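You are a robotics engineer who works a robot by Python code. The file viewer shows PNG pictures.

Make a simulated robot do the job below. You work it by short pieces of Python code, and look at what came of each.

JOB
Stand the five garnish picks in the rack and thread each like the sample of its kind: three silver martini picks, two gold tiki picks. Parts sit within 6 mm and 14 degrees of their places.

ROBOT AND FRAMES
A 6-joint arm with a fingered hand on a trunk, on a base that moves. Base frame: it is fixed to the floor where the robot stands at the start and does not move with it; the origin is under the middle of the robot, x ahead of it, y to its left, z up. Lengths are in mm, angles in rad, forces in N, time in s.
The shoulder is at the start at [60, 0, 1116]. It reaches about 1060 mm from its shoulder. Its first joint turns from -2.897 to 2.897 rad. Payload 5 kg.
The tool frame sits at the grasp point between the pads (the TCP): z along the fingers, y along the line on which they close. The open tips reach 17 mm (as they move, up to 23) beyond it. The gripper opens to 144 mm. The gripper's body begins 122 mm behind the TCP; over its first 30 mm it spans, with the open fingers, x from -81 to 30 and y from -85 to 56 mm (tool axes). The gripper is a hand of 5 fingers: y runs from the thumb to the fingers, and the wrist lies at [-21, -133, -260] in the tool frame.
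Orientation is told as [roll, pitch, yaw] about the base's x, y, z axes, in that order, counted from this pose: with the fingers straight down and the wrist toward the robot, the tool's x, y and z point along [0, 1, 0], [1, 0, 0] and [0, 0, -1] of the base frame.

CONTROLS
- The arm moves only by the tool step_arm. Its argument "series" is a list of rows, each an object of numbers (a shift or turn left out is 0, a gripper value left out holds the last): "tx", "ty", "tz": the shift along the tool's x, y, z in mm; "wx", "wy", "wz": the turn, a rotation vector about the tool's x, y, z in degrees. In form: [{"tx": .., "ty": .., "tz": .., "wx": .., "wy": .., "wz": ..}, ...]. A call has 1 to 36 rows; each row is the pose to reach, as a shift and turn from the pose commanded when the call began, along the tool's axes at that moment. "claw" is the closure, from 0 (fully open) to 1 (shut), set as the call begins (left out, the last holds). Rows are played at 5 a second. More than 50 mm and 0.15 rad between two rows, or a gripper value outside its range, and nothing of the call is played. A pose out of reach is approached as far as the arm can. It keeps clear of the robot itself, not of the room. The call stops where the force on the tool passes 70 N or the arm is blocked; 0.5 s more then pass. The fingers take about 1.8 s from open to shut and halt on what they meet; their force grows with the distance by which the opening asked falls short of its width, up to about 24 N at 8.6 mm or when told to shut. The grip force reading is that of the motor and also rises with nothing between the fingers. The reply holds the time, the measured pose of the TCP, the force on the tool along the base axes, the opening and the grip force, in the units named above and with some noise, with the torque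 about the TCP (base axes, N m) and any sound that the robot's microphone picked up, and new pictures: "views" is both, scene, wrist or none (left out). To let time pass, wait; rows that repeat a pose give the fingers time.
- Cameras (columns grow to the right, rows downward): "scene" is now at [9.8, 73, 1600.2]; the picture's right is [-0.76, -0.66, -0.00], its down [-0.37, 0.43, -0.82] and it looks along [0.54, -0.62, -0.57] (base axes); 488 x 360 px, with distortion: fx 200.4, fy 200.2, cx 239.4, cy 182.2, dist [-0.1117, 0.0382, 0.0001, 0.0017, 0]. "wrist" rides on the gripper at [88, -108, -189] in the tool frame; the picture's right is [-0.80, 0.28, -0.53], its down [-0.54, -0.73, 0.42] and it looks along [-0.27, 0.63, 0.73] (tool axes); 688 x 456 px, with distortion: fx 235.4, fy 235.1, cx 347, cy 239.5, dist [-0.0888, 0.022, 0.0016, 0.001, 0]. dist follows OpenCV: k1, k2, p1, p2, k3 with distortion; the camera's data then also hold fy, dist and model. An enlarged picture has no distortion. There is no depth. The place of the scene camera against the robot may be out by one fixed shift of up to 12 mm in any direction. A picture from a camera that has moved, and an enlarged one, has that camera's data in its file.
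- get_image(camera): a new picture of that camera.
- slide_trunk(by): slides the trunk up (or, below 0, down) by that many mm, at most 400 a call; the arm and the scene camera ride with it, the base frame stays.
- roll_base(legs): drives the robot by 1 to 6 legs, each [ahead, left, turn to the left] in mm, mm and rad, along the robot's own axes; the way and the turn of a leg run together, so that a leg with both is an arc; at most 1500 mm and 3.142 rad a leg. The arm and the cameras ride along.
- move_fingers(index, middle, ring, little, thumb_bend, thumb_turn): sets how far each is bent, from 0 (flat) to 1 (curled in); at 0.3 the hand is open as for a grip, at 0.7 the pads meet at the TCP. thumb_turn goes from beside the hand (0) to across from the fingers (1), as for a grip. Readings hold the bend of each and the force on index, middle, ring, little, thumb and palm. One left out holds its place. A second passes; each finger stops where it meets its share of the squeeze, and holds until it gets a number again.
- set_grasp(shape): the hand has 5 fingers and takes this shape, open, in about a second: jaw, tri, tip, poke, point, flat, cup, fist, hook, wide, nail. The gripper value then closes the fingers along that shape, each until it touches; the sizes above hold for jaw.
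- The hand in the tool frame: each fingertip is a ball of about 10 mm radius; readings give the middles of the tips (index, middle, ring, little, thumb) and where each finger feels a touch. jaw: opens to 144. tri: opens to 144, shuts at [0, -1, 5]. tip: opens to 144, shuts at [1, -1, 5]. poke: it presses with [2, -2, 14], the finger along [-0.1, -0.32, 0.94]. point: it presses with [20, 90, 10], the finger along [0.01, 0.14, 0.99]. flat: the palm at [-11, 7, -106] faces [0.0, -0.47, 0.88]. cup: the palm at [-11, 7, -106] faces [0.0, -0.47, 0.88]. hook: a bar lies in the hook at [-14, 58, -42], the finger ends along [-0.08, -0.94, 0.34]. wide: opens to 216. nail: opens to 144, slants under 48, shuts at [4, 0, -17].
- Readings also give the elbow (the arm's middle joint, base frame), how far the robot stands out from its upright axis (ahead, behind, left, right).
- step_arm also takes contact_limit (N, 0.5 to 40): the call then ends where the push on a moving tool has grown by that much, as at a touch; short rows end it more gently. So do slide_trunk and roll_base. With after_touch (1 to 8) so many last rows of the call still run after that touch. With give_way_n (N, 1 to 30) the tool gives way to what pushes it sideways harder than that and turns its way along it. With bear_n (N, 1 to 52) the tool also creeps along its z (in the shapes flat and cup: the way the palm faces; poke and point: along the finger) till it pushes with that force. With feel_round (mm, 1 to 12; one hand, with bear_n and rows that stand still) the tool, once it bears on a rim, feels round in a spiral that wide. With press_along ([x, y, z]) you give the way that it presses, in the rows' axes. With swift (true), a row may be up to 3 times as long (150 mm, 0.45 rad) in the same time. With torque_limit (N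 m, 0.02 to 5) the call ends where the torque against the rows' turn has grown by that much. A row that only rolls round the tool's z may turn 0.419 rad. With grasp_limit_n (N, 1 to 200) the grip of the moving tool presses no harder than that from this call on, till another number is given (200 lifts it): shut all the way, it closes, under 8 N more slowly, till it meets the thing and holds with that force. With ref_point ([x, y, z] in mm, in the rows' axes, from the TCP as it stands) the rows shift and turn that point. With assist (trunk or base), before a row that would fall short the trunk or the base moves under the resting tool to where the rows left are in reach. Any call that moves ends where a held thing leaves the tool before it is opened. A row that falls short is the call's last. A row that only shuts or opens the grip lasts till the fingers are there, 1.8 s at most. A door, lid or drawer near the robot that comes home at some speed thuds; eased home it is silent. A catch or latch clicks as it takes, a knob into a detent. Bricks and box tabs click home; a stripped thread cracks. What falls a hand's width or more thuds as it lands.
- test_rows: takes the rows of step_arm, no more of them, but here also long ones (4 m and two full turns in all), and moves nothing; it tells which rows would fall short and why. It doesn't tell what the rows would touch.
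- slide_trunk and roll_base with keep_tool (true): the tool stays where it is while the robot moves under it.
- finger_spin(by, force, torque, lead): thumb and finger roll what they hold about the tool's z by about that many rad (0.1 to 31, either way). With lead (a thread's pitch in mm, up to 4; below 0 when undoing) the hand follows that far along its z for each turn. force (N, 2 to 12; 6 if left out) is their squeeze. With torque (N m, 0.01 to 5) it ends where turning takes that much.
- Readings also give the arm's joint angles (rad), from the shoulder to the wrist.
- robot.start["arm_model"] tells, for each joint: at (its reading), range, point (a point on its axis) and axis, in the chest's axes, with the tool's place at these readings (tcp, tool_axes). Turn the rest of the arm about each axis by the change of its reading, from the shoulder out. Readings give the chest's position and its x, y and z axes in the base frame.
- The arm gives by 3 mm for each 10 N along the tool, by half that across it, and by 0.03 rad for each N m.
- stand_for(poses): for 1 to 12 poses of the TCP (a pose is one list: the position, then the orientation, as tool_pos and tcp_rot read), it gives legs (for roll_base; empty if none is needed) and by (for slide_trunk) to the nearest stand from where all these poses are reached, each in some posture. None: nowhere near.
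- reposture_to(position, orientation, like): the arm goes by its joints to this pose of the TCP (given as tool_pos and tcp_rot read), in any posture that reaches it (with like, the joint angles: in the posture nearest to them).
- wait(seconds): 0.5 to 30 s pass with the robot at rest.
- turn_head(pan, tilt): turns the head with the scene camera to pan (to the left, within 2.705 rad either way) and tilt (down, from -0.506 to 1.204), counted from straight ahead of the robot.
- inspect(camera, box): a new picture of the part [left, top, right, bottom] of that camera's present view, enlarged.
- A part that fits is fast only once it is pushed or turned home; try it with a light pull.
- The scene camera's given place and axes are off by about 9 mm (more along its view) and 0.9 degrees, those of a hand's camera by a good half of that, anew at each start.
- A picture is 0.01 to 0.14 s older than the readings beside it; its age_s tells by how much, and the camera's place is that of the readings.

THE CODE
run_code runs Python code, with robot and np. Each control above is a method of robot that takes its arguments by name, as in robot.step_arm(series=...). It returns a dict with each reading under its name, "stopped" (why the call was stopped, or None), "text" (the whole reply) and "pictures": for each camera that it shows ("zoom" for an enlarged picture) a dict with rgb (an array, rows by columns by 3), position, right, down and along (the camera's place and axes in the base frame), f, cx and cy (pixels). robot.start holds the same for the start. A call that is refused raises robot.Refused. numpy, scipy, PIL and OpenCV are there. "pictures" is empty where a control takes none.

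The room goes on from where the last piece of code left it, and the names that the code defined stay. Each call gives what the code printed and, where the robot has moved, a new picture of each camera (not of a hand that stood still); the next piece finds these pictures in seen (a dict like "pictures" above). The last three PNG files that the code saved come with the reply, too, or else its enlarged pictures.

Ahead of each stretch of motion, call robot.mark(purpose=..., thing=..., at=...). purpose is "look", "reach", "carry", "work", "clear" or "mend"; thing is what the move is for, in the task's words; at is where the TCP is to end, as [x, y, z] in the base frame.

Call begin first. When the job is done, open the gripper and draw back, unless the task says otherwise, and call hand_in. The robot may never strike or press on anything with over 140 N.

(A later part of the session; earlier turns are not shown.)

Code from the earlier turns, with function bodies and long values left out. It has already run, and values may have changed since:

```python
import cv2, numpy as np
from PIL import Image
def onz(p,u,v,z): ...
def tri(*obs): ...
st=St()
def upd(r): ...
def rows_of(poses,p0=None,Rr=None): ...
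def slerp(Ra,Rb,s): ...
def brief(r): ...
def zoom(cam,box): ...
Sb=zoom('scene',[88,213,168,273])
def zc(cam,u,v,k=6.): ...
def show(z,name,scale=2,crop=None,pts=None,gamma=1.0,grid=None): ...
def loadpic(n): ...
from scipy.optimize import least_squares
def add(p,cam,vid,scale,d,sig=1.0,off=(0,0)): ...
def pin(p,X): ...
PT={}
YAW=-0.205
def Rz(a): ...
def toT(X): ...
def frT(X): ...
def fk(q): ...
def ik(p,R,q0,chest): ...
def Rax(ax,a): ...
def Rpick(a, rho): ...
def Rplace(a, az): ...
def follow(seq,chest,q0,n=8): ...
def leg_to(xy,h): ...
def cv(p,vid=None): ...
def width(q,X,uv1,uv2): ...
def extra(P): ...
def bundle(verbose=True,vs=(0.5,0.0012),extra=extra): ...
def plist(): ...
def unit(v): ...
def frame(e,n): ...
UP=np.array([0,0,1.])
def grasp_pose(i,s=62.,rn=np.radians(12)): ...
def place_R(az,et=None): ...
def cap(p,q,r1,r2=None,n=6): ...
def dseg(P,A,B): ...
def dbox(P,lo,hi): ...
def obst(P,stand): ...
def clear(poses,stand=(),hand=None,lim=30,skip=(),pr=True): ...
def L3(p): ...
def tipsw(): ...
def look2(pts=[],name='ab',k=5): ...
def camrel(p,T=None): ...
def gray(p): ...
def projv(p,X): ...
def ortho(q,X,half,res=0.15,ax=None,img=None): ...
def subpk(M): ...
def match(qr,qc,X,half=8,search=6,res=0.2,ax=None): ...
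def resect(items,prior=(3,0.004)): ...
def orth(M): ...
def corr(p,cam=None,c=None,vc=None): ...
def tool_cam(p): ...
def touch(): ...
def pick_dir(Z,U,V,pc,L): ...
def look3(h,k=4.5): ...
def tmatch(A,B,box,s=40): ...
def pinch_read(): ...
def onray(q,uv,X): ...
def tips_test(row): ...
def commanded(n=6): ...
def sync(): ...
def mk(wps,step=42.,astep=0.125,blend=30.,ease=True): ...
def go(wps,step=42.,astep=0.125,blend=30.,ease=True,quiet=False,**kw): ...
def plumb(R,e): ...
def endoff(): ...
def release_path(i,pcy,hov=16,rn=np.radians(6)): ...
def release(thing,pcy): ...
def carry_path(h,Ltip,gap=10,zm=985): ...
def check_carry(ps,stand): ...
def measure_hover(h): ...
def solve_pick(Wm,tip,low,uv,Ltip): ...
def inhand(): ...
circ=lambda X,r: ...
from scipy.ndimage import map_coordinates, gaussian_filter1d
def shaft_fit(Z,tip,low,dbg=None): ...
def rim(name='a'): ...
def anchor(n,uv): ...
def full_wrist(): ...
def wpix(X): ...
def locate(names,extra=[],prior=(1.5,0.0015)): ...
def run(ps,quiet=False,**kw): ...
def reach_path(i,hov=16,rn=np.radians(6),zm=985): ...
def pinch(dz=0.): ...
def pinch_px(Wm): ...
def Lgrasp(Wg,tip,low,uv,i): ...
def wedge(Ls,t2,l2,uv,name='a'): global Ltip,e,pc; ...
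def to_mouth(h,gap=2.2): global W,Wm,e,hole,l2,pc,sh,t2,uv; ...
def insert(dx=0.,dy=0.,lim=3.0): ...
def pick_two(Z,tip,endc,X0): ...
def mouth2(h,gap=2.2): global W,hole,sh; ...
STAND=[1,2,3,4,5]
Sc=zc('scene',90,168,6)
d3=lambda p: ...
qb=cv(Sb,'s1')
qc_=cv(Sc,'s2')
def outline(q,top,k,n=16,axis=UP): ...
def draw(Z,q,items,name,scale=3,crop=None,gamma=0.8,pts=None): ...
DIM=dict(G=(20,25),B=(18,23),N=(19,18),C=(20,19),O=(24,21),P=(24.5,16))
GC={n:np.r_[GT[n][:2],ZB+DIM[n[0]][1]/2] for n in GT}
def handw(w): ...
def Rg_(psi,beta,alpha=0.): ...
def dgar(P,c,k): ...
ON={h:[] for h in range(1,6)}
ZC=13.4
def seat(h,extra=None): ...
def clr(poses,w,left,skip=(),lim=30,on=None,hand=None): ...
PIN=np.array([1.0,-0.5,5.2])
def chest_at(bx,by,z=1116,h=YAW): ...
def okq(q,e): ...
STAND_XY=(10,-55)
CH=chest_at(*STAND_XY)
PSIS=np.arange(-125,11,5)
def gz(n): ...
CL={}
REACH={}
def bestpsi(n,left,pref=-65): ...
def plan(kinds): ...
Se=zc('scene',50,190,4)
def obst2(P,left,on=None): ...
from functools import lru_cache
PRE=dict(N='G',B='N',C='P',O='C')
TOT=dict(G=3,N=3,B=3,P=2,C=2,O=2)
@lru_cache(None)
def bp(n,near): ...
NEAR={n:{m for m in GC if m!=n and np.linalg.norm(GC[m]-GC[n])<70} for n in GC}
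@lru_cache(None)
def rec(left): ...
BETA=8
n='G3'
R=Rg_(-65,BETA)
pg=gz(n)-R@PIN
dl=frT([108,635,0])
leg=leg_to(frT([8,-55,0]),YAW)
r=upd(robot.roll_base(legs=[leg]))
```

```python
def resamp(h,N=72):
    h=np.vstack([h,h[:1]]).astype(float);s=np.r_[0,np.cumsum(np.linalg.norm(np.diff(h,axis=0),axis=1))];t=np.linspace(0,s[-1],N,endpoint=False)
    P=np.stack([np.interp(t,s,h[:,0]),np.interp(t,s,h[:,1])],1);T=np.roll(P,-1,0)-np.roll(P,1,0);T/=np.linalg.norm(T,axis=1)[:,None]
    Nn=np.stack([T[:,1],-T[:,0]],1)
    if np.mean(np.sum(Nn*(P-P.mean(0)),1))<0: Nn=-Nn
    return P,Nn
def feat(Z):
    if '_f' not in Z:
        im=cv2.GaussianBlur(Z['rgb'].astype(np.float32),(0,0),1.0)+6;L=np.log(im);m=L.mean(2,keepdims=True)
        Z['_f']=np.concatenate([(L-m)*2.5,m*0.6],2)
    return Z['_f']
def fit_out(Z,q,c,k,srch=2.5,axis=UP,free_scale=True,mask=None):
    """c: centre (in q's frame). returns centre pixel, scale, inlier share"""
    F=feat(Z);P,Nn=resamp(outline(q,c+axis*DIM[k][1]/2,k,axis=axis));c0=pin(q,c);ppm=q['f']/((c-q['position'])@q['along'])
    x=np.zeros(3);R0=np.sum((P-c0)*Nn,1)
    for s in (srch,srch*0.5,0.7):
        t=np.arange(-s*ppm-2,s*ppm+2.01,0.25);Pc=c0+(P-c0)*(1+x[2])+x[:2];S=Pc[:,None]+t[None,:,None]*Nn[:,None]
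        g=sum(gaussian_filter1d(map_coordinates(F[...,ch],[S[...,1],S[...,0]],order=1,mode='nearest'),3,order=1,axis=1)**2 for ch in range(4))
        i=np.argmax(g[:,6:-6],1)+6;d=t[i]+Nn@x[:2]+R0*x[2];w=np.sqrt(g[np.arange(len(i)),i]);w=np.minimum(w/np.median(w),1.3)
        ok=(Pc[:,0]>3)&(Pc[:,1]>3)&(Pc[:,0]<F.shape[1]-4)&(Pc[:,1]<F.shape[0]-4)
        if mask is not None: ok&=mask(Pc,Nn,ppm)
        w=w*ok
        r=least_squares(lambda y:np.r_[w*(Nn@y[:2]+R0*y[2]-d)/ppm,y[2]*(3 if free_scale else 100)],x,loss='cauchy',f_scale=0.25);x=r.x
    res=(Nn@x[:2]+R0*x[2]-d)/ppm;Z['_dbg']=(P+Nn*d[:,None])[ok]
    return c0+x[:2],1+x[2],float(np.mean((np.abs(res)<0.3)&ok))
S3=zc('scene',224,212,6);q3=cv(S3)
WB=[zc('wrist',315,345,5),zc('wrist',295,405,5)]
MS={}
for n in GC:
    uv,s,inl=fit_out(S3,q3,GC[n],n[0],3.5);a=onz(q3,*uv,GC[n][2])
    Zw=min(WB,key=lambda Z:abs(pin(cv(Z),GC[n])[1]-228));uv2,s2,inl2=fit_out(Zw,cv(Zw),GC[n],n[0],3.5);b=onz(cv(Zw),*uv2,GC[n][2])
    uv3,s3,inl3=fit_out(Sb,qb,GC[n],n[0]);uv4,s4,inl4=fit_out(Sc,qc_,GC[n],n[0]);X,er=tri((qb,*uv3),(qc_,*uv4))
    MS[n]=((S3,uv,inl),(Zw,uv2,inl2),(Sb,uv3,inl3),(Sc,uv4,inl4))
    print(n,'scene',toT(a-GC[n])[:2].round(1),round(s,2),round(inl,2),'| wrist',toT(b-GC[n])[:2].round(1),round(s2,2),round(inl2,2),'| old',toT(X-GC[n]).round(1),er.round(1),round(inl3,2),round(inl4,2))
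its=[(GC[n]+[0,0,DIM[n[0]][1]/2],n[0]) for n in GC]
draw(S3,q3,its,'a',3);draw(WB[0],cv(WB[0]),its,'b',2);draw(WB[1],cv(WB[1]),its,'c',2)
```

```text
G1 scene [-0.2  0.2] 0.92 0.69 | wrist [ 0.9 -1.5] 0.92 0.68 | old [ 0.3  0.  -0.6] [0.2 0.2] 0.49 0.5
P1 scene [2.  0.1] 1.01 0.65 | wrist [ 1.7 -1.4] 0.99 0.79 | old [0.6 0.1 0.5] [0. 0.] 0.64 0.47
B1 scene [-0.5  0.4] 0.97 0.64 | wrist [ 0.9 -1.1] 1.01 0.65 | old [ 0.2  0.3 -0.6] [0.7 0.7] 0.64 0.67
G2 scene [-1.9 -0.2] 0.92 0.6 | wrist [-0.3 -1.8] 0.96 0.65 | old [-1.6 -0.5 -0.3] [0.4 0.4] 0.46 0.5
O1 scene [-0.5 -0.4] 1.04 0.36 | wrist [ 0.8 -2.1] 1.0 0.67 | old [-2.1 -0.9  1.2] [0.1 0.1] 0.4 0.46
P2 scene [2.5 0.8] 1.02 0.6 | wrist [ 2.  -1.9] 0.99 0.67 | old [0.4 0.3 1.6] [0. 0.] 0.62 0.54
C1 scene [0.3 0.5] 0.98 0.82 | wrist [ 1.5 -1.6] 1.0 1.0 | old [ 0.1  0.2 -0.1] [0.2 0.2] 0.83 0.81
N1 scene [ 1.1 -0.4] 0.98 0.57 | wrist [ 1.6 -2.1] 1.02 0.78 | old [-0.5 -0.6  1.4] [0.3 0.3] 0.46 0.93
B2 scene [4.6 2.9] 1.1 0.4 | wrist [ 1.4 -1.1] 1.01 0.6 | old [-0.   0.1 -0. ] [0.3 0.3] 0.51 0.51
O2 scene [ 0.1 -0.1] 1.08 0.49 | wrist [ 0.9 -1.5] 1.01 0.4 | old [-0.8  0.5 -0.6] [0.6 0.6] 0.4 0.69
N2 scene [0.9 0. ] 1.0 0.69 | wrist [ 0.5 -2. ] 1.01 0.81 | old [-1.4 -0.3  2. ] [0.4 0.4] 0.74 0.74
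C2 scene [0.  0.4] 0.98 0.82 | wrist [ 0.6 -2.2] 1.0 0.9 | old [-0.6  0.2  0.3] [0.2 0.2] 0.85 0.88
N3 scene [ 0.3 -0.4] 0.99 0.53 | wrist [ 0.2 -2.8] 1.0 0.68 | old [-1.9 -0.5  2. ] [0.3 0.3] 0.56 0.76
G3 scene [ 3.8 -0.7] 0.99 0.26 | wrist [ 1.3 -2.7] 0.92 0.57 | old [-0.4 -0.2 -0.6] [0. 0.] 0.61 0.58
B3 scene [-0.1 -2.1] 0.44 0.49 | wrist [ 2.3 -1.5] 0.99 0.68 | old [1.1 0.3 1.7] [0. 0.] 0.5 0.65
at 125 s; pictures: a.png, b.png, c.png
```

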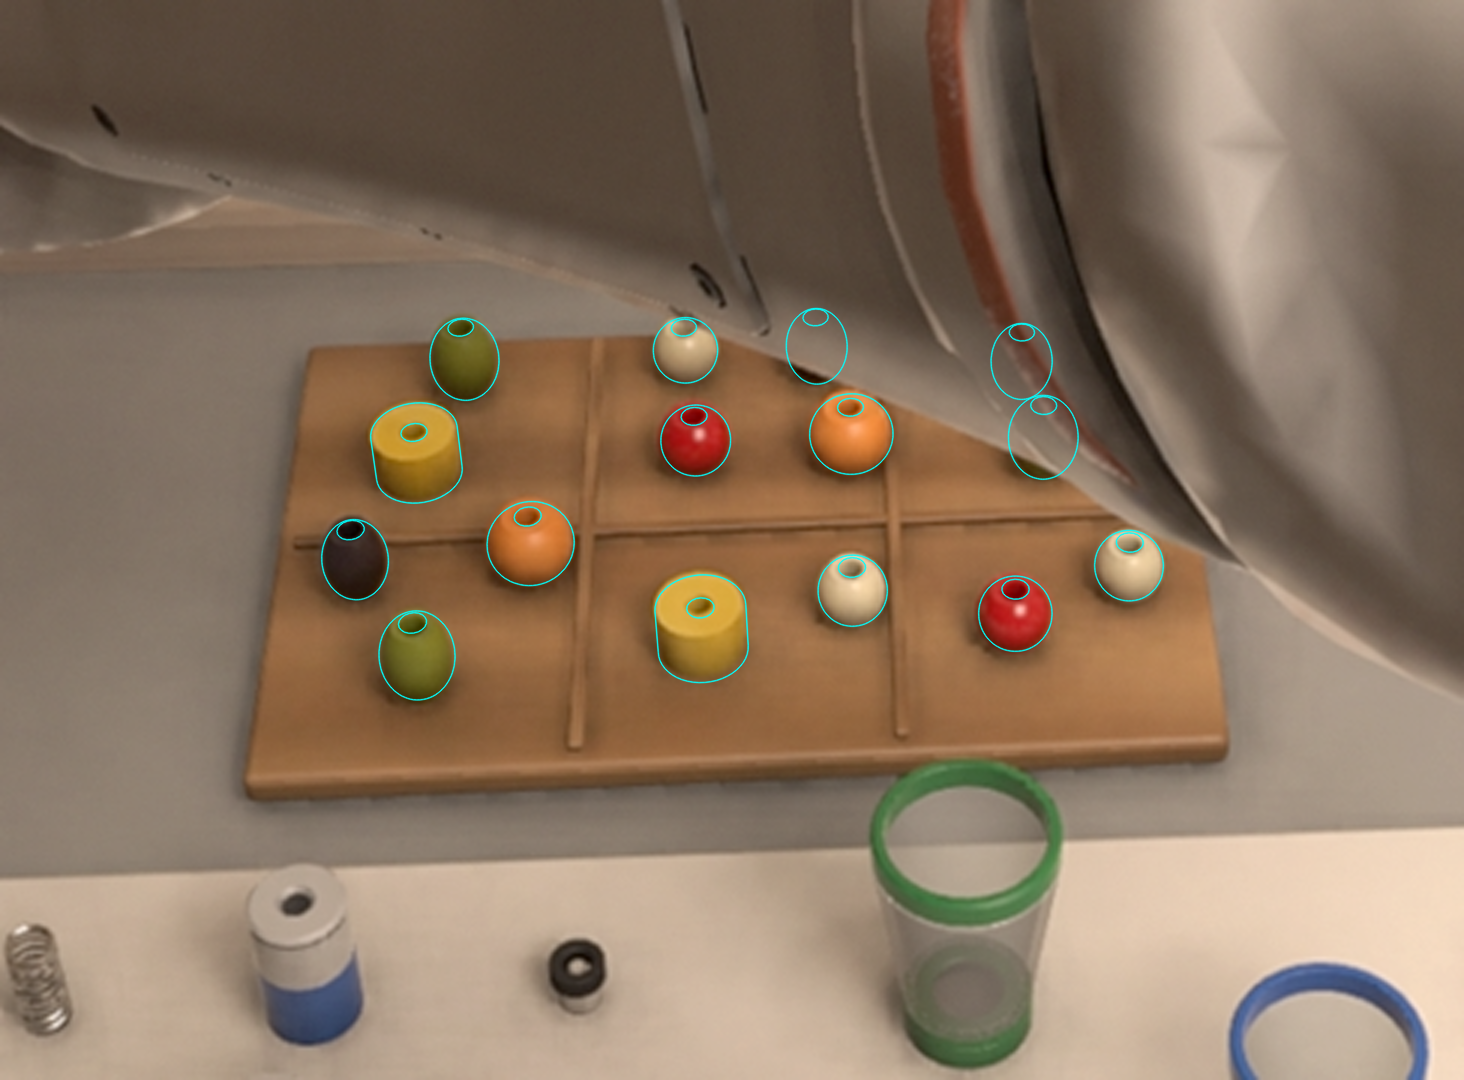

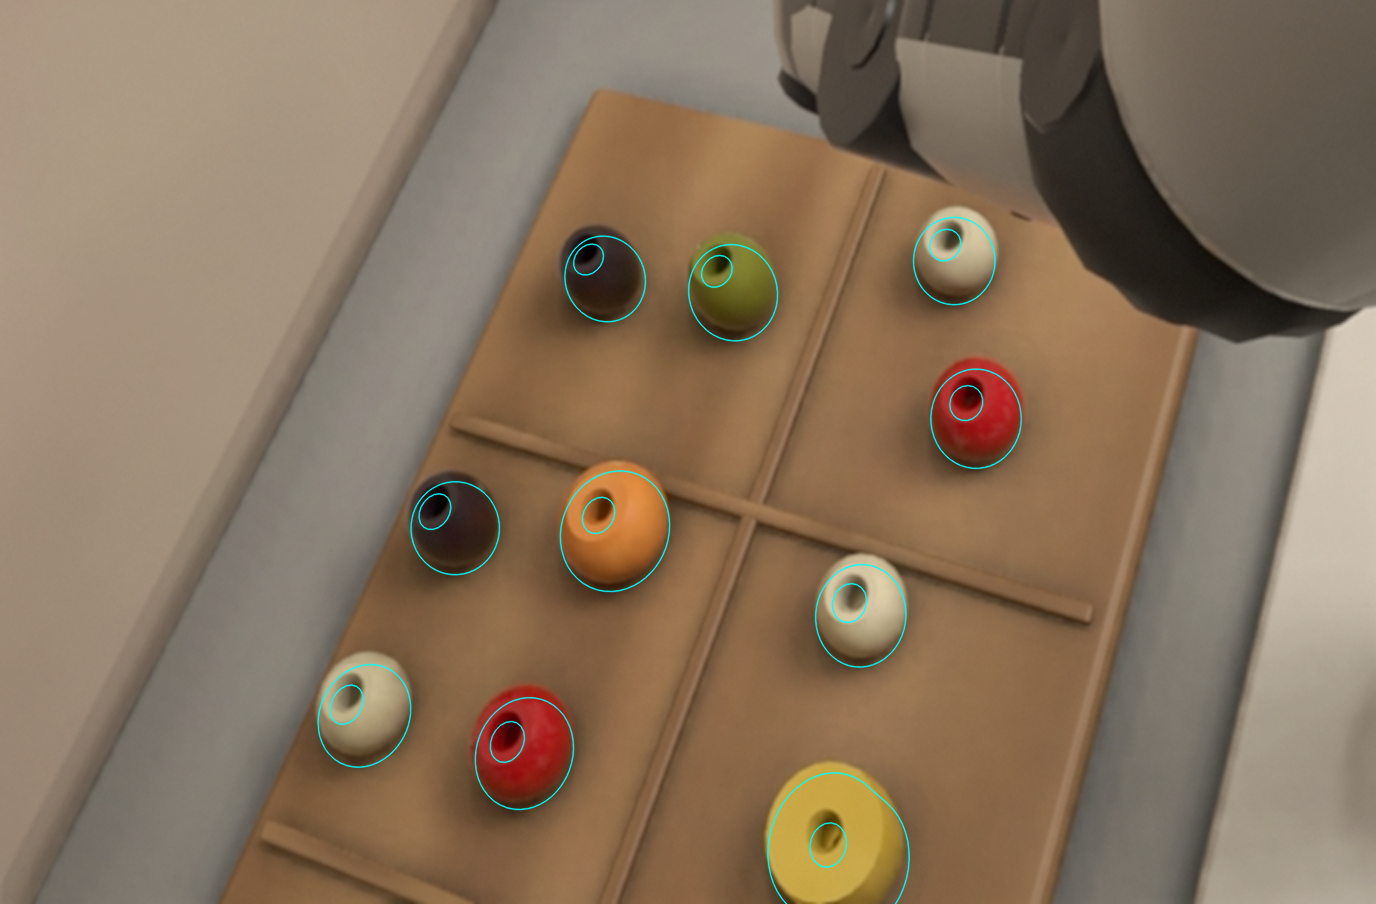

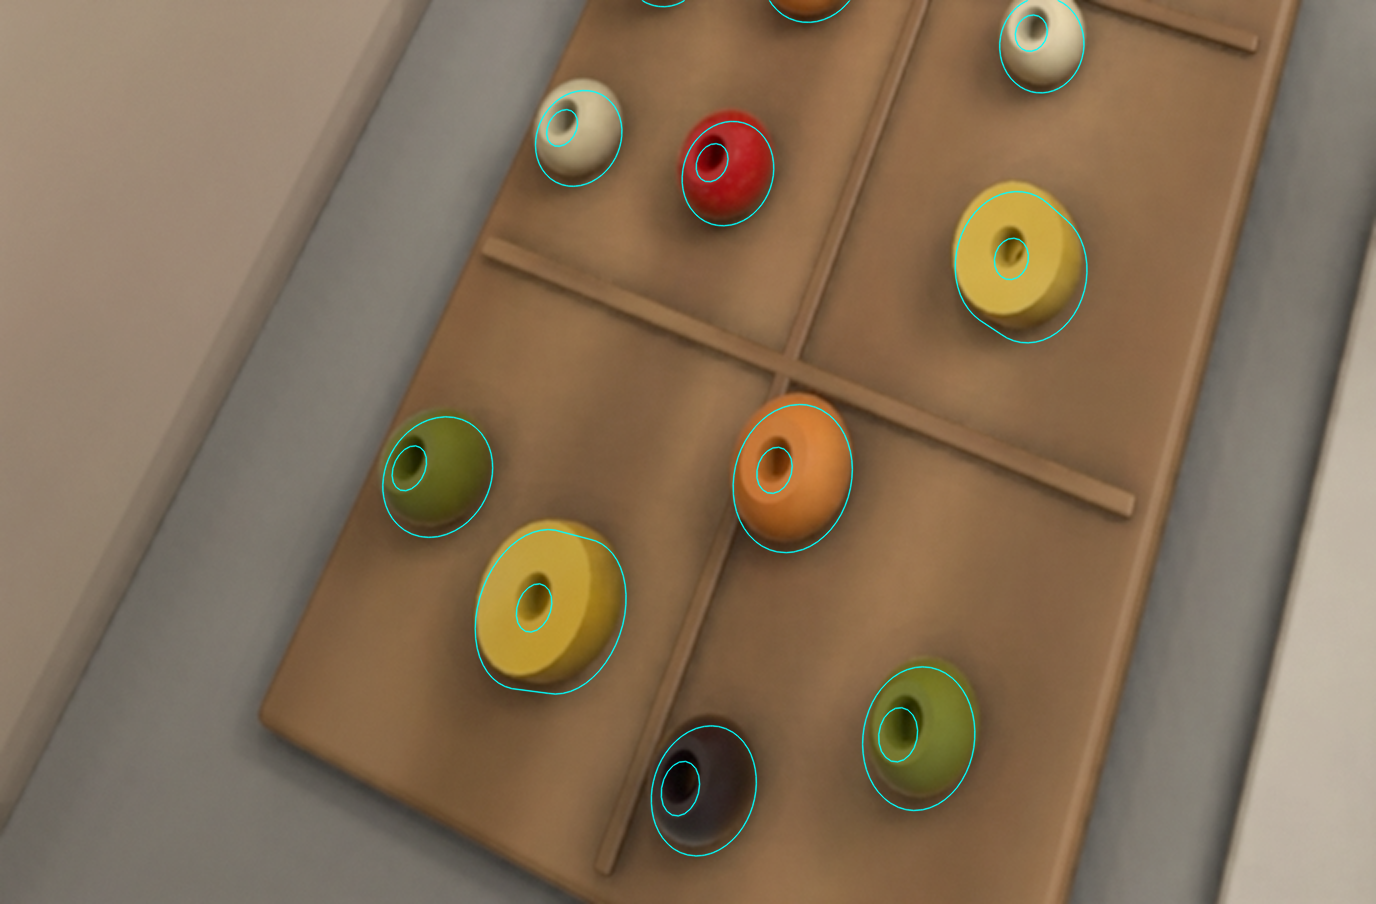

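```python
off={n:onz(cv(MS[n][1][0]),*MS[n][1][1],GC[n][2])-GC[n] for n in GC};mo=np.mean(list(off.values()),0)
for n in GC: GC[n]=GC[n]+off[n]-mo+frT([0.5,-0.6,0])
GC['G3']+=frT([-0.3,0.5,0])
LEFT=list(GC)
def claw_for(w): return float(np.clip(0.955-(w-8.6)/148,0,0.98))
n='G3';psi=-65;R=Rg_(psi,BETA);pg=gz(n)-R@PIN
ps=mk([(st.pc*0.3+pg*0.7+[0,0,25],slerp(st.Rc,R,0.9)),(pg+[0,0,60],R),(pg+[0,0,30],R)],step=38,astep=0.12,blend=25)
print(len(ps),clr(ps,29,LEFT,lim=60),robot.test_rows(series=rows_of(ps,st.pc,st.Rc))['text'].split('\n')[0])
robot.mark(purpose='reach',thing='green olive',at=L3(pg))
r=run(ps,claw=claw_for(29));print(r['fingertips'],r['bend'])
Z=zc('wrist',330,305,4);q=cv(Z)
draw(Z,q,[(GC[m]+[0,0,DIM[m[0]][1]/2],m[0]) for m in LEFT if 0<pin(q,GC[m])[0]<688 and 0<pin(q,GC[m])[1]<456],'a',2,pts=[pin(tool_cam(Z),np.array(t)) for t in r['fingertips']])
```

```text
10 {'B2': (57, 'thumb'), 'O2': (29, 'thumb'), 'N2': (46, 'thumb'), 'C2': (45, 'thumb'), 'N3': (47, 'thumb'), 'G3': (17, 'index'), 'B3': (26, 'index')} every row is in reach
t 127.8 pos [763.3, -113.2, 917.1] rot [0.137, 0.006, -1.341] F [-0.1, 0.2, -0.3] w 23.2 gf 0.0 ff [0.0, 0.0, 0.0, 0.0, 0.1, 0.1] stopped None
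   err [-0.31 -0.04  1.09] [ 0.3   0.23 -0.09] None
[[0.6, 21.4, 6.7], [-12.0, -4.6, -66.2], [-34.8, -10.6, -79.0], [-52.0, -12.0, -87.8], [0.5, -23.7, 3.4]] [0.62, 0.93, 0.95, 0.96, 0.63, 1.0]
at 128 s; pictures: scene, wrist, a.png
```

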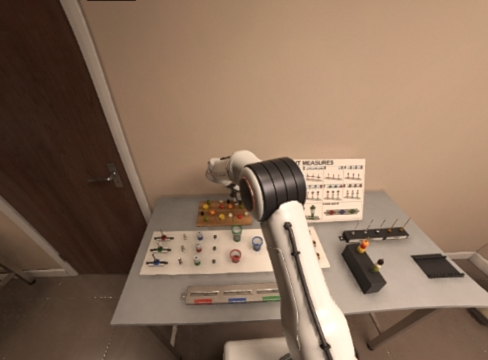

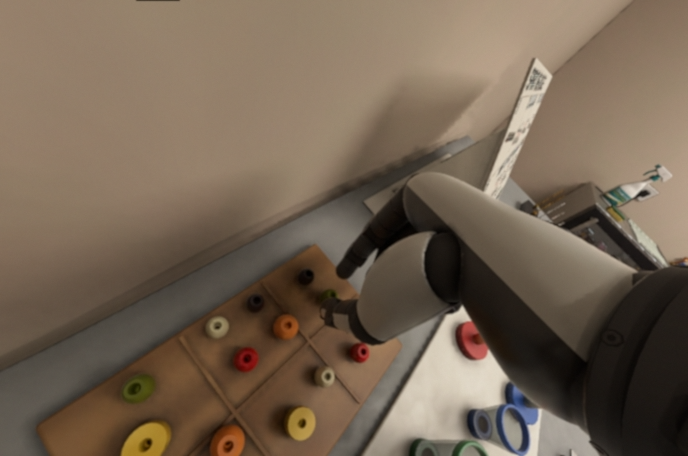

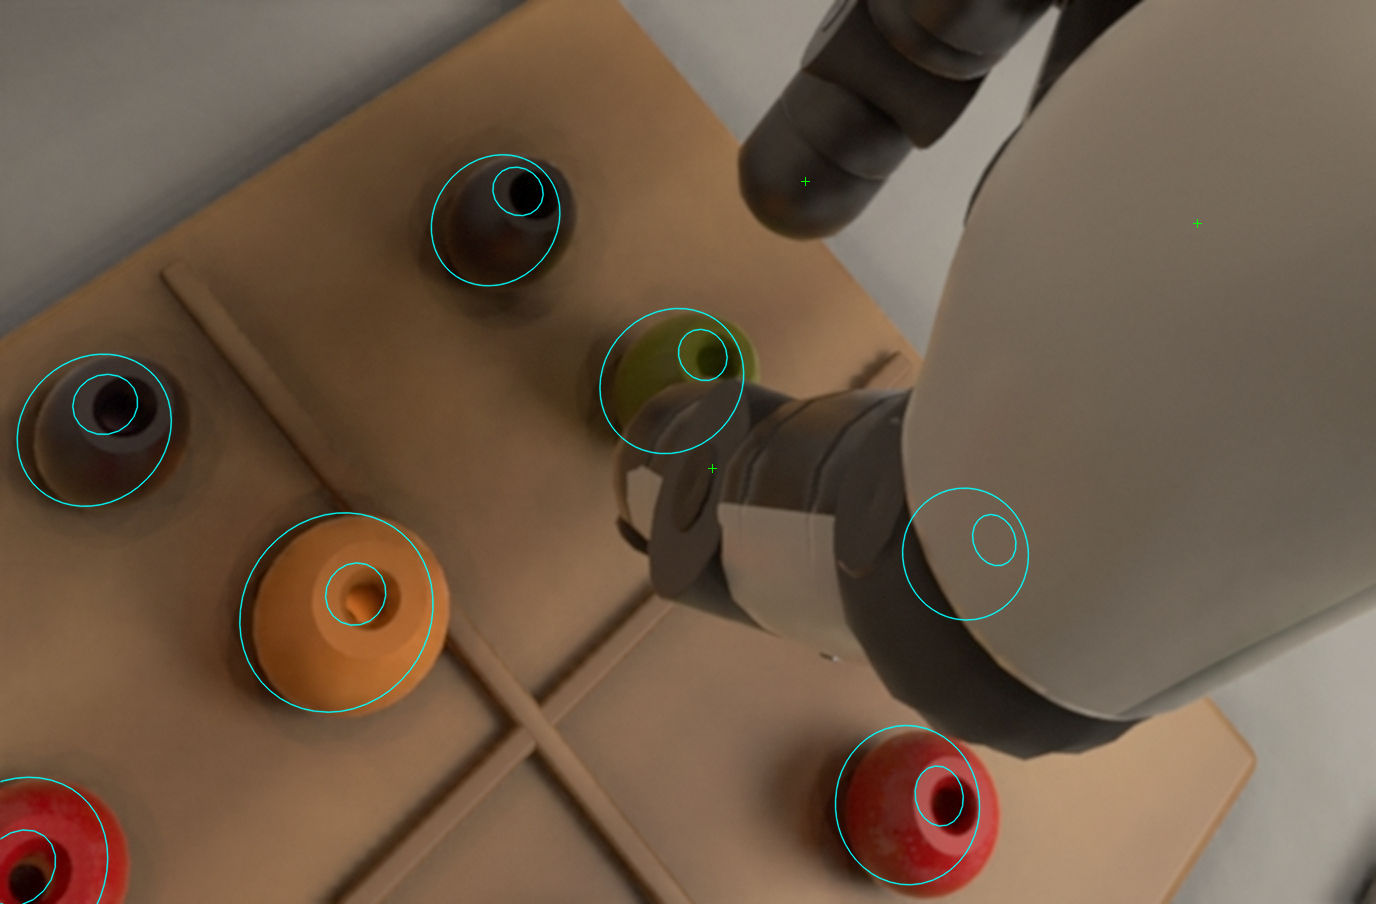

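```python
def hand_mask(q,w):
    H=handw(w);S=np.vstack([H['thumb'],H['index']]);tq=tool_cam(q)
    C=np.array([pin(tq,s[:3]) for s in S]);rr=np.array([q['f']*s[3]/((s[:3]-tq['position'])@tq['along']) for s in S])
    return C,rr
def inside_mask(Z,k):
    F=cv2.GaussianBlur(Z['rgb'].astype(np.float32),(0,0),1.5)+3
    def m(P,Nn,ppm):
        Q=P-Nn*1.8*ppm;c=np.stack([map_coordinates(F[...,i],[Q[:,1],Q[:,0]],order=1,mode='nearest') for i in range(3)],1)
        return iscol(c,k)
    return m
def iscol(c,k):
    r,g,b=c[...,0],c[...,1],c[...,2]
    return dict(G=(g>0.85*r)&(b<0.55*g),C=(g<0.45*r),O=(g<0.68*r)&(b<0.42*r),P=(g>0.68*r)&(b<0.45*r),N=(g>0.82*r)&(b>0.55*r)&(b<0.86*r)&(r>70),B=(r<95))[k]
def see_board(names,sh0=np.zeros(3),dbg=None,srch=3.5):
    out={};ims=[]
    for n in names:
        u,v=wpix(GC[n])
        if not(22<u<666 and 22<v<434): continue
        Z=zc('wrist',u,v,6);q=cv(Z);uv,s,inl=fit_out(Z,q,GC[n]+sh0,n[0],srch,mask=inside_mask(Z,n[0]));out[n]=(Z,uv,inl,s)
        if dbg:
            im=show(Z,None,1,gamma=0.7);
            for p in Z['_dbg']: cv2.circle(im,(int(round(p[0])),int(round(p[1]))),1,(0,255,255),-1)
            im=cv2.getRectSubPix(im,(260,260),(float(uv[0]),float(uv[1])));cv2.putText(im,f'{n} {inl:.2f} {s:.2f}',(4,16),0,0.55,(255,255,255),1);ims.append(im)
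    if dbg:
        while len(ims)%5: ims.append(ims[0]*0)
        Image.fromarray(np.vstack([np.hstack(ims[i:i+5]) for i in range(0,len(ims),5)])).save(dbg+'.png')
    return out
V1=see_board(LEFT,dbg='a')
for n,(Z,uv,inl,s) in V1.items(): print(n,toT(onz(cv(Z),*uv,GC[n][2])-GC[n])[:2].round(1),round(inl,2),round(s,2))
```

```text
G1 [-1.  -0.2] 1.0 0.98
P2 [-3.  -0.5] 0.57 1.01
C1 [-1.8 -0.6] 0.68 1.06
N1 [-2.  -0.7] 0.83 1.01
B2 [-1.5 -1.6] 0.85 1.02
O2 [-1.6 -1.1] 0.72 1.02
N2 [-2.6 -0.8] 0.49 1.01
C2 [-2.6 -0.9] 0.82 1.05
N3 [1.6 3. ] 0.18 1.03
G3 [-1.9 -1.6] 0.33 0.97
B3 [-1.6 -1.4] 0.76 1.03
at 128 s; pictures: a.png
```

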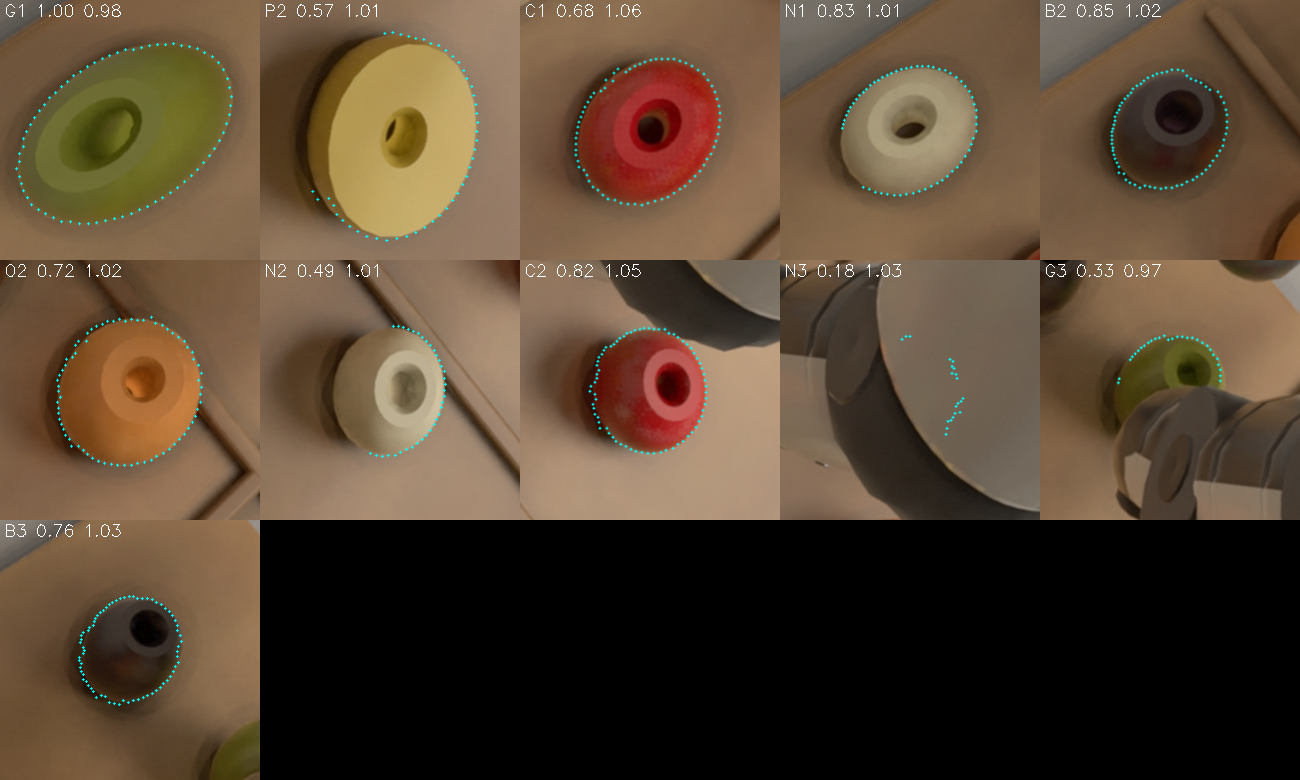

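```python
DIM=dict(G=(19.5,24),B=(18,22),N=(19,17),C=(20.5,18),O=(24,20),P=(24.5,15));ZB=868.
def outline(q,top,k,n=16,axis=UP):
    D,H=DIM[k];c=top-axis*H/2;F=frame(axis,[1,0.1,0]);a1,a2=F[:,1],F[:,2]
    th=np.linspace(0,2*np.pi,48,endpoint=False)
    if k=='P': prof=[(D/2,-H/2),(D/2,H/2)]
    else:
        b=H/2/np.sqrt(1-0.6**2);prof=[(D/2*np.sqrt(1-(z/b)**2),z) for z in np.linspace(-H/2,H/2,15)]
    ring=np.cos(th)[:,None]*a1+np.sin(th)[:,None]*a2
    P=np.vstack([c+r*ring+z*axis for r,z in prof])
    d=P-q['position'];z=d@q['along'];uv=np.stack([q['cx']+q['f']*(d@q['right'])/z,q['cy']+q['f']*(d@q['down'])/z],1)
    return cv2.convexHull(uv.astype(np.float32))[:,0]
for n in GC: GC[n][2]=ZB+DIM[n[0]][1]/2
def iscol(c,k):
    r,g,b=c[...,0],c[...,1],c[...,2]
    return dict(G=(g>0.83*r)&(b<0.58*g),C=(g<0.5*r),O=(g<0.68*r)&(b<0.42*r),P=(g>0.62*r)&(b<0.5*r),N=(g>0.78*r)&(b>0.5*r)&(b<0.86*r)&(r>55),B=(r<95))[k]
VO=[]
for vid,getq,pics,s0 in (('s1',lambda Z:cv(Z,'s1'),{n:Sb for n in GC},0),('s2',lambda Z:cv(Z,'s2'),{n:Sc for n in GC},0),('s3',cv,{n:S3 for n in GC if n not in('B2','G3','B3')},0),('wb',cv,{n:MS[n][1][0] for n in GC},frT([0.6,-1.2,0])),('v1',cv,{n:V1[n][0] for n in V1 if n!='N3'},frT([-2,-1,0]))):
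    sc=[]
    for n,Z in pics.items():
        q=getq(Z);uv,s,inl=fit_out(Z,q,GC[n]+s0,n[0],2.0,mask=inside_mask(Z,n[0]) if vid=='v1' else None);VO.append((vid,n,q,uv,inl));sc.append((n,round(s,2),round(inl,1)))
    print(vid,[(a,float(b),float(c)) for a,b,c in sc])
def layout(VO):
    ns=list(GC);vs=sorted({o[0] for o in VO});ks=list(DIM)
    def unp(x): return x[:30].reshape(-1,2),x[30:36],x[36:].reshape(-1,6)
    def f(x):
        XY,dz,V=unp(x);e=[]
        for vid,n,q,uv,inl in VO:
            X=np.r_[XY[ns.index(n)],ZB+DIM[n[0]][1]/2+dz[ks.index(n[0])]];v=V[vs.index(vid)];d=X-q['position']-v[:3];d=d-np.cross(v[3:],d);z=d@q['along']
            e.append((np.array([q['cx']+q['f']*(d@q['right'])/z,q['cy']+q['f']*(d@q['down'])/z])-uv)*z/q['f']*inl/(0.3 if vid[0]=='s' else 0.15))
        return np.concatenate(e+[dz/1.0,(V[:,:3]/1.5).ravel(),(V[:,3:]/0.002).ravel()])
    x0=np.r_[np.ravel([GC[n][:2] for n in ns]),np.zeros(6+6*len(vs))]
    s=least_squares(f,x0,loss='soft_l1',x_scale=np.r_[np.ones(36),[1,1,1,.002,.002,.002]*len(vs)]);XY,dz,V=unp(s.x)
    print('dz',dict(zip(ks,dz.round(1))),'rms',np.sqrt(np.mean(s.fun**2)))
    for v,x in zip(vs,V): print(v,toT(x[:3]).round(1),np.degrees(x[3:]).round(2))
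    return {n:np.r_[XY[i],ZB+DIM[n[0]][1]/2+dz[ks.index(n[0])]] for i,n in enumerate(ns)}
GN=layout(VO)
for n in GC: print(n,toT(GN[n]).round(1),toT(GN[n]-GC[n]).round(1))
```

```text
s1 [('G1', 0.92, 0.8), ('P1', 1.03, 0.6), ('B1', 0.95, 0.6), ('G2', 0.94, 0.7), ('O1', 1.0, 0.4), ('P2', 1.04, 0.7), ('C1', 0.95, 0.7), ('N1', 0.98, 0.8), ('B2', 0.94, 0.7), ('O2', 1.06, 0.5), ('N2', 0.98, 0.8), ('C2', 0.95, 0.8), ('N3', 0.98, 0.8), ('G3', 0.93, 0.7), ('B3', 0.79, 0.6)]
s2 [('G1', 0.92, 0.9), ('P1', 0.96, 0.4), ('B1', 0.95, 0.8), ('G2', 0.94, 0.7), ('O1', 0.99, 0.6), ('P2', 1.03, 0.4), ('C1', 0.92, 0.9), ('N1', 0.96, 0.8), ('B2', 0.94, 0.8), ('O2', 0.97, 0.6), ('N2', 0.96, 0.9), ('C2', 0.93, 0.7), ('N3', 0.97, 0.7), ('G3', 0.93, 0.7), ('B3', 0.94, 0.8)]
s3 [('G1', 0.9, 0.8), ('P1', 1.04, 0.6), ('B1', 0.93, 0.7), ('G2', 0.93, 0.7), ('O1', 1.01, 0.5), ('P2', 1.04, 0.6), ('C1', 0.94, 0.8), ('N1', 0.98, 0.6), ('O2', 1.04, 0.5), ('N2', 0.98, 0.8), ('C2', 0.94, 0.8), ('N3', 0.98, 0.7)]
wb [('G1', 0.94, 0.9), ('P1', 1.01, 0.8), ('B1', 1.01, 0.6), ('G2', 0.97, 0.8), ('O1', 1.0, 0.8), ('P2', 1.01, 0.8), ('C1', 0.97, 1.0), ('N1', 1.02, 0.8), ('B2', 0.99, 0.6), ('O2', 0.99, 0.7), ('N2', 1.01, 0.8), ('C2', 0.98, 0.9), ('N3', 0.96, 0.6), ('G3', 0.94, 0.8), ('B3', 0.95, 0.6)]
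v1 [('G1', 1.0, 1.0), ('P2', 1.01, 0.9), ('C1', 1.03, 0.7), ('N1', 1.01, 1.0), ('B2', 1.02, 0.8), ('O2', 1.01, 0.6), ('N2', 1.01, 0.5), ('C2', 1.02, 0.8), ('G3', 0.96, 0.4), ('B3', 1.01, 0.8)]
dz {'G': np.float64(-0.3), 'B': np.float64(-0.3), 'N': np.float64(1.2), 'C': np.float64(0.0), 'O': np.float64(0.2), 'P': np.float64(1.4)} rms 0.5355838627769038
s1 [ 0.1 -0.2  0. ] [ 0.07 -0.01 -0.06]
s2 [-0.5 -0.9 -0.1] [ 0.02 -0.01  0.02]
s3 [-0.1 -0.2 -0.2] [ 0.03 -0.   -0.05]
v1 [ 0.7  0.6 -2.2] [ 0.   -0.01  0.06]
wb [-0.2  0.9 -2.1] [ 0.06  0.   -0.03]
G1 [813.7 213.9 879.7] [-0.8 -0.1 -0.3]
P1 [779.8 225.8 876.9] [-1.7 -0.3  1.4]
B1 [735.  239.4 878.7] [-0.6 -0.2 -0.3]
G2 [696.4 219.1 879.7] [-0.5 -0.1 -0.3]
O1 [738.9 190.9 878.2] [-1.   0.1  0.2]
P2 [707.6 143.9 876.9] [-1.2  0.5  1.4]
C1 [779.  146.2 877. ] [-1.2  0.2  0. ]
N1 [817.4 149.1 877.7] [-1.9  0.2  1.2]
B2 [814.8 110.8 878.7] [-1.1 -0.2 -0.3]
O2 [777.6 101.4 878.2] [-1.   0.   0.2]
N2 [717.  102.7 877.7] [-1.   0.6  1.2]
C2 [705.7  58.8 877. ] [-0.9  0.9  0. ]
N3 [721.3  25.7 877.7] [-1.5  0.9  1.2]
G3 [771.3  46.1 879.7] [-0.7  0.3 -0.3]
B3 [805.6  50.9 878.7] [-1.1  0.4 -0.3]
at 128 s; pictures: none, as the robot has not moved
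```

```python
GC=GN;DIM=dict(G=(19.3,24),B=(18,22),N=(19,18),C=(20.2,18),O=(24,20),P=(24.7,16));ALPHA=-2.5
PIN=np.array([0.9,-1.1,5.1])
UPZ=dict(G=2.5,B=3.3,N=5.0,C=5.2,O=4.3,P=5.6)
def gz(n): return GC[n]+[0,0,UPZ[n[0]]]
def claw_for(w): return float(np.clip(0.955-(w-8.9)/117,0,0.98))
def board_shift(V,target=None,pr=True):
    """shift that takes the layout into the frame of the present readings"""
    ob=[(n,cv(Z),uv,inl) for n,(Z,uv,inl,s) in V.items() if inl>0.3 and abs(s-1)<0.1]
    def f(x):
        e=[]
        for n,q,uv,inl in ob:
            d=GC[n]+x[:3]-q['position'];d=d+np.cross(x[3:],d);z=d@q['along']
            e.append((np.array([q['cx']+q['f']*(d@q['right'])/z,q['cy']+q['f']*(d@q['down'])/z])-uv)*z/q['f']*inl/0.2)
        return np.concatenate(e+[(x[:3]-SH0)/[2,2,1.0],x[3:]/0.001])
    s=least_squares(f,np.zeros(6),loss='soft_l1',x_scale=[1,1,1,.002,.002,.002]);x=s.x
    sh=x[:3]+(np.cross(x[3:],GC[target]-ob[0][1]['position']) if target else 0)
    if pr: print('   shift',toT(sh).round(2),'n',len(ob),{o[0]:float(round(np.linalg.norm(s.fun[2*i:2*i+2])*0.2/o[3],1)) for i,o in enumerate(ob)})
    return sh
SH0=np.array([0,0,1.5])
V1=see_board([m for m in LEFT if m!='N3'],sh0=frT([-0.7,-0.6,2.2]),srch=2.0)
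shb=board_shift(V1,'G3')
n='G3';R=Rg_(-65,BETA,ALPHA);pg=gz(n)+shb-(st.p-st.pc)-R@PIN
print(toT(pg-st.pc),clr([(pg,R)],28.5,[m for m in LEFT if m!=n]))
r=run([(pg+[0,0,20],slerp(st.Rc,R,0.7)),(pg+[0,0,14],R),(pg+[0,0,9],R),(pg+[0,0,4],R),(pg,R)],claw=claw_for(28.5),contact_limit=2.5);print(r['fingertips'])
V2=see_board([m for m in LEFT if m!='N3'],sh0=shb,srch=2.5);shb=board_shift(V2,'G3')
ft=np.array(r['fingertips']);print('garnish in tool',st.R.T@(GC[n]+shb-st.p),'mid',(ft[0]+ft[4])/2)
Z=zc('wrist',330,295,6);q=cv(Z);draw(Z,q,[(GC[m]+shb+[0,0,DIM[m[0]][1]/2],m[0]) for m in ('G3','B3')],'a',2,pts=[pin(tool_cam(Z),ft[i]) for i in (0,4)])
```

```text
shift [-0.75 -0.57  2.05] n 10 {'G1': 0.1, 'P2': 0.1, 'C1': 0.0, 'N1': 0.1, 'B2': 0.2, 'O2': 0.3, 'N2': 0.4, 'C2': 0.2, 'G3': 0.2, 'B3': 0.1}
[ -0.91  -0.49 -27.86] {'O2': (17, 'thumb'), 'B3': (17, 'index'), 'N3': (28, 'curl')}
!! stopped in row 5: the force on the tool changed by as much as was asked; the commanded pose now lies on the row's line, as far along as the tool got
t 129.7 pos [763.8, -113.6, 888.3] rot [0.136, -0.04, -1.347] F [-0.2, 0.5, 0.7] w 28.3 gf 0.1 ff [0.0, 0.0, 0.0, 0.0, 0.4, 0.0] stopped stopped in row 5: the force on the tool changed by as much as was asked; the commanded pose now lies on the row's line, as far along as the tool got
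   err [ 1.17  0.74 -0.5 ] [ 0.14  0.23 -0.04] touch: [-, -, -, -, [-8.2, -29.6, 17.0]]
[[0.5, 24.6, 5.6], [-12.0, -4.6, -66.2], [-34.8, -10.6, -79.0], [-52.0, -12.0, -87.8], [0.0, -27.4, 4.3]]
   shift [-0.42 -0.46  1.36] n 10 {'G1': 0.1, 'P2': 0.1, 'C1': 0.1, 'N1': 0.2, 'B2': 0.2, 'O2': 0.4, 'N2': 0.8, 'C2': 0.3, 'G3': 0.3, 'B3': 0.3}
garnish in tool [-0.47 -1.58  7.16] mid [ 0.25 -1.4   4.95]
at 130 s; pictures: scene, wrist, a.png
```

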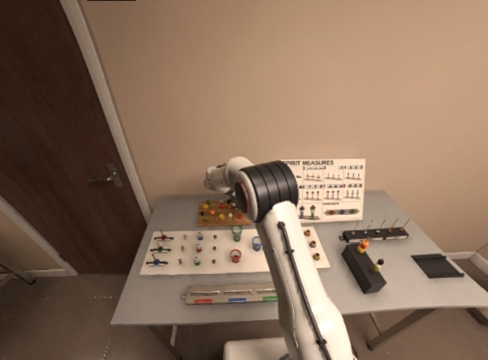

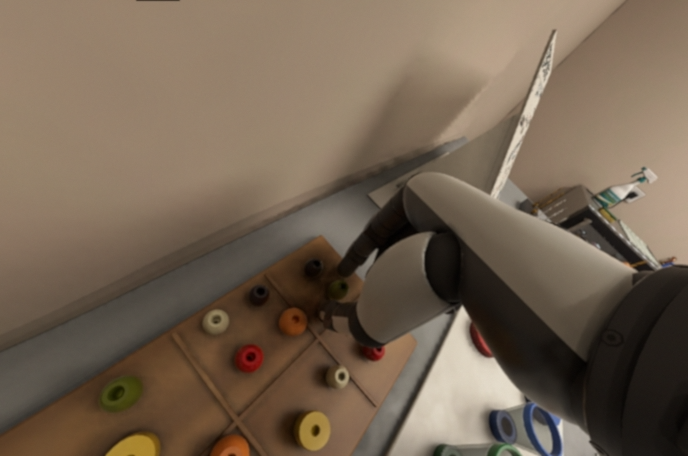

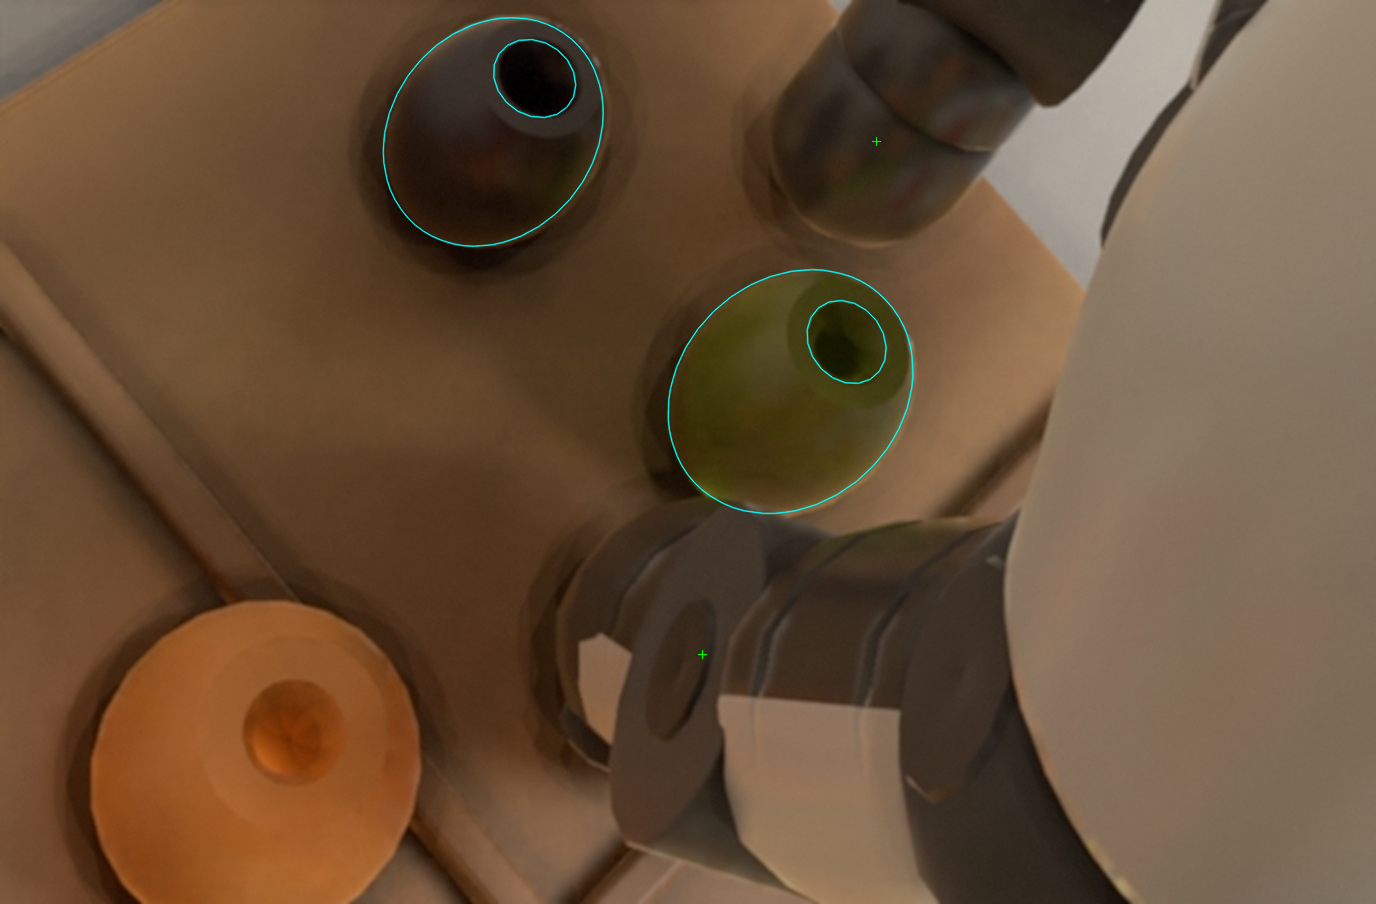

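```python
p=st.pc+[0,0,0.6]
r=run([(p,st.Rc)]*2,claw=0.99,grasp_limit_n=4);print(r['fingertips'],r['bend'])
ft=np.array(r['fingertips'])
Z=zc('wrist',330,295,6);q=cv(Z);draw(Z,q,[(GC[m]+shb+[0,0,DIM[m[0]][1]/2],m[0]) for m in ('G3','B3')],'a',2,pts=[pin(tool_cam(Z),ft[i]) for i in (0,4)])
```

```text
t 131.2 pos [763.8, -113.6, 888.2] rot [0.136, -0.04, -1.347] F [0.5, 0.1, -0.1] w 15.2 gf 4.2 ff [4.0, 0.0, 0.0, 0.0, 3.7, 0.1] stopped None
   err [ 1.17  0.74 -1.2 ] [ 0.14  0.23 -0.04] touch: [[0.6, 7.7, 6.0], -, -, -, [-3.3, -12.2, 5.1]]
[[1.2, 15.3, 6.4], [-11.8, -5.9, -76.1], [-34.8, -9.6, -87.6], [-52.2, -10.1, -95.1], [-0.1, -20.0, 3.9]] [0.66, 0.97, 0.99, 1.0, 0.65, 1.0]
at 131 s; pictures: scene, wrist, a.png
```

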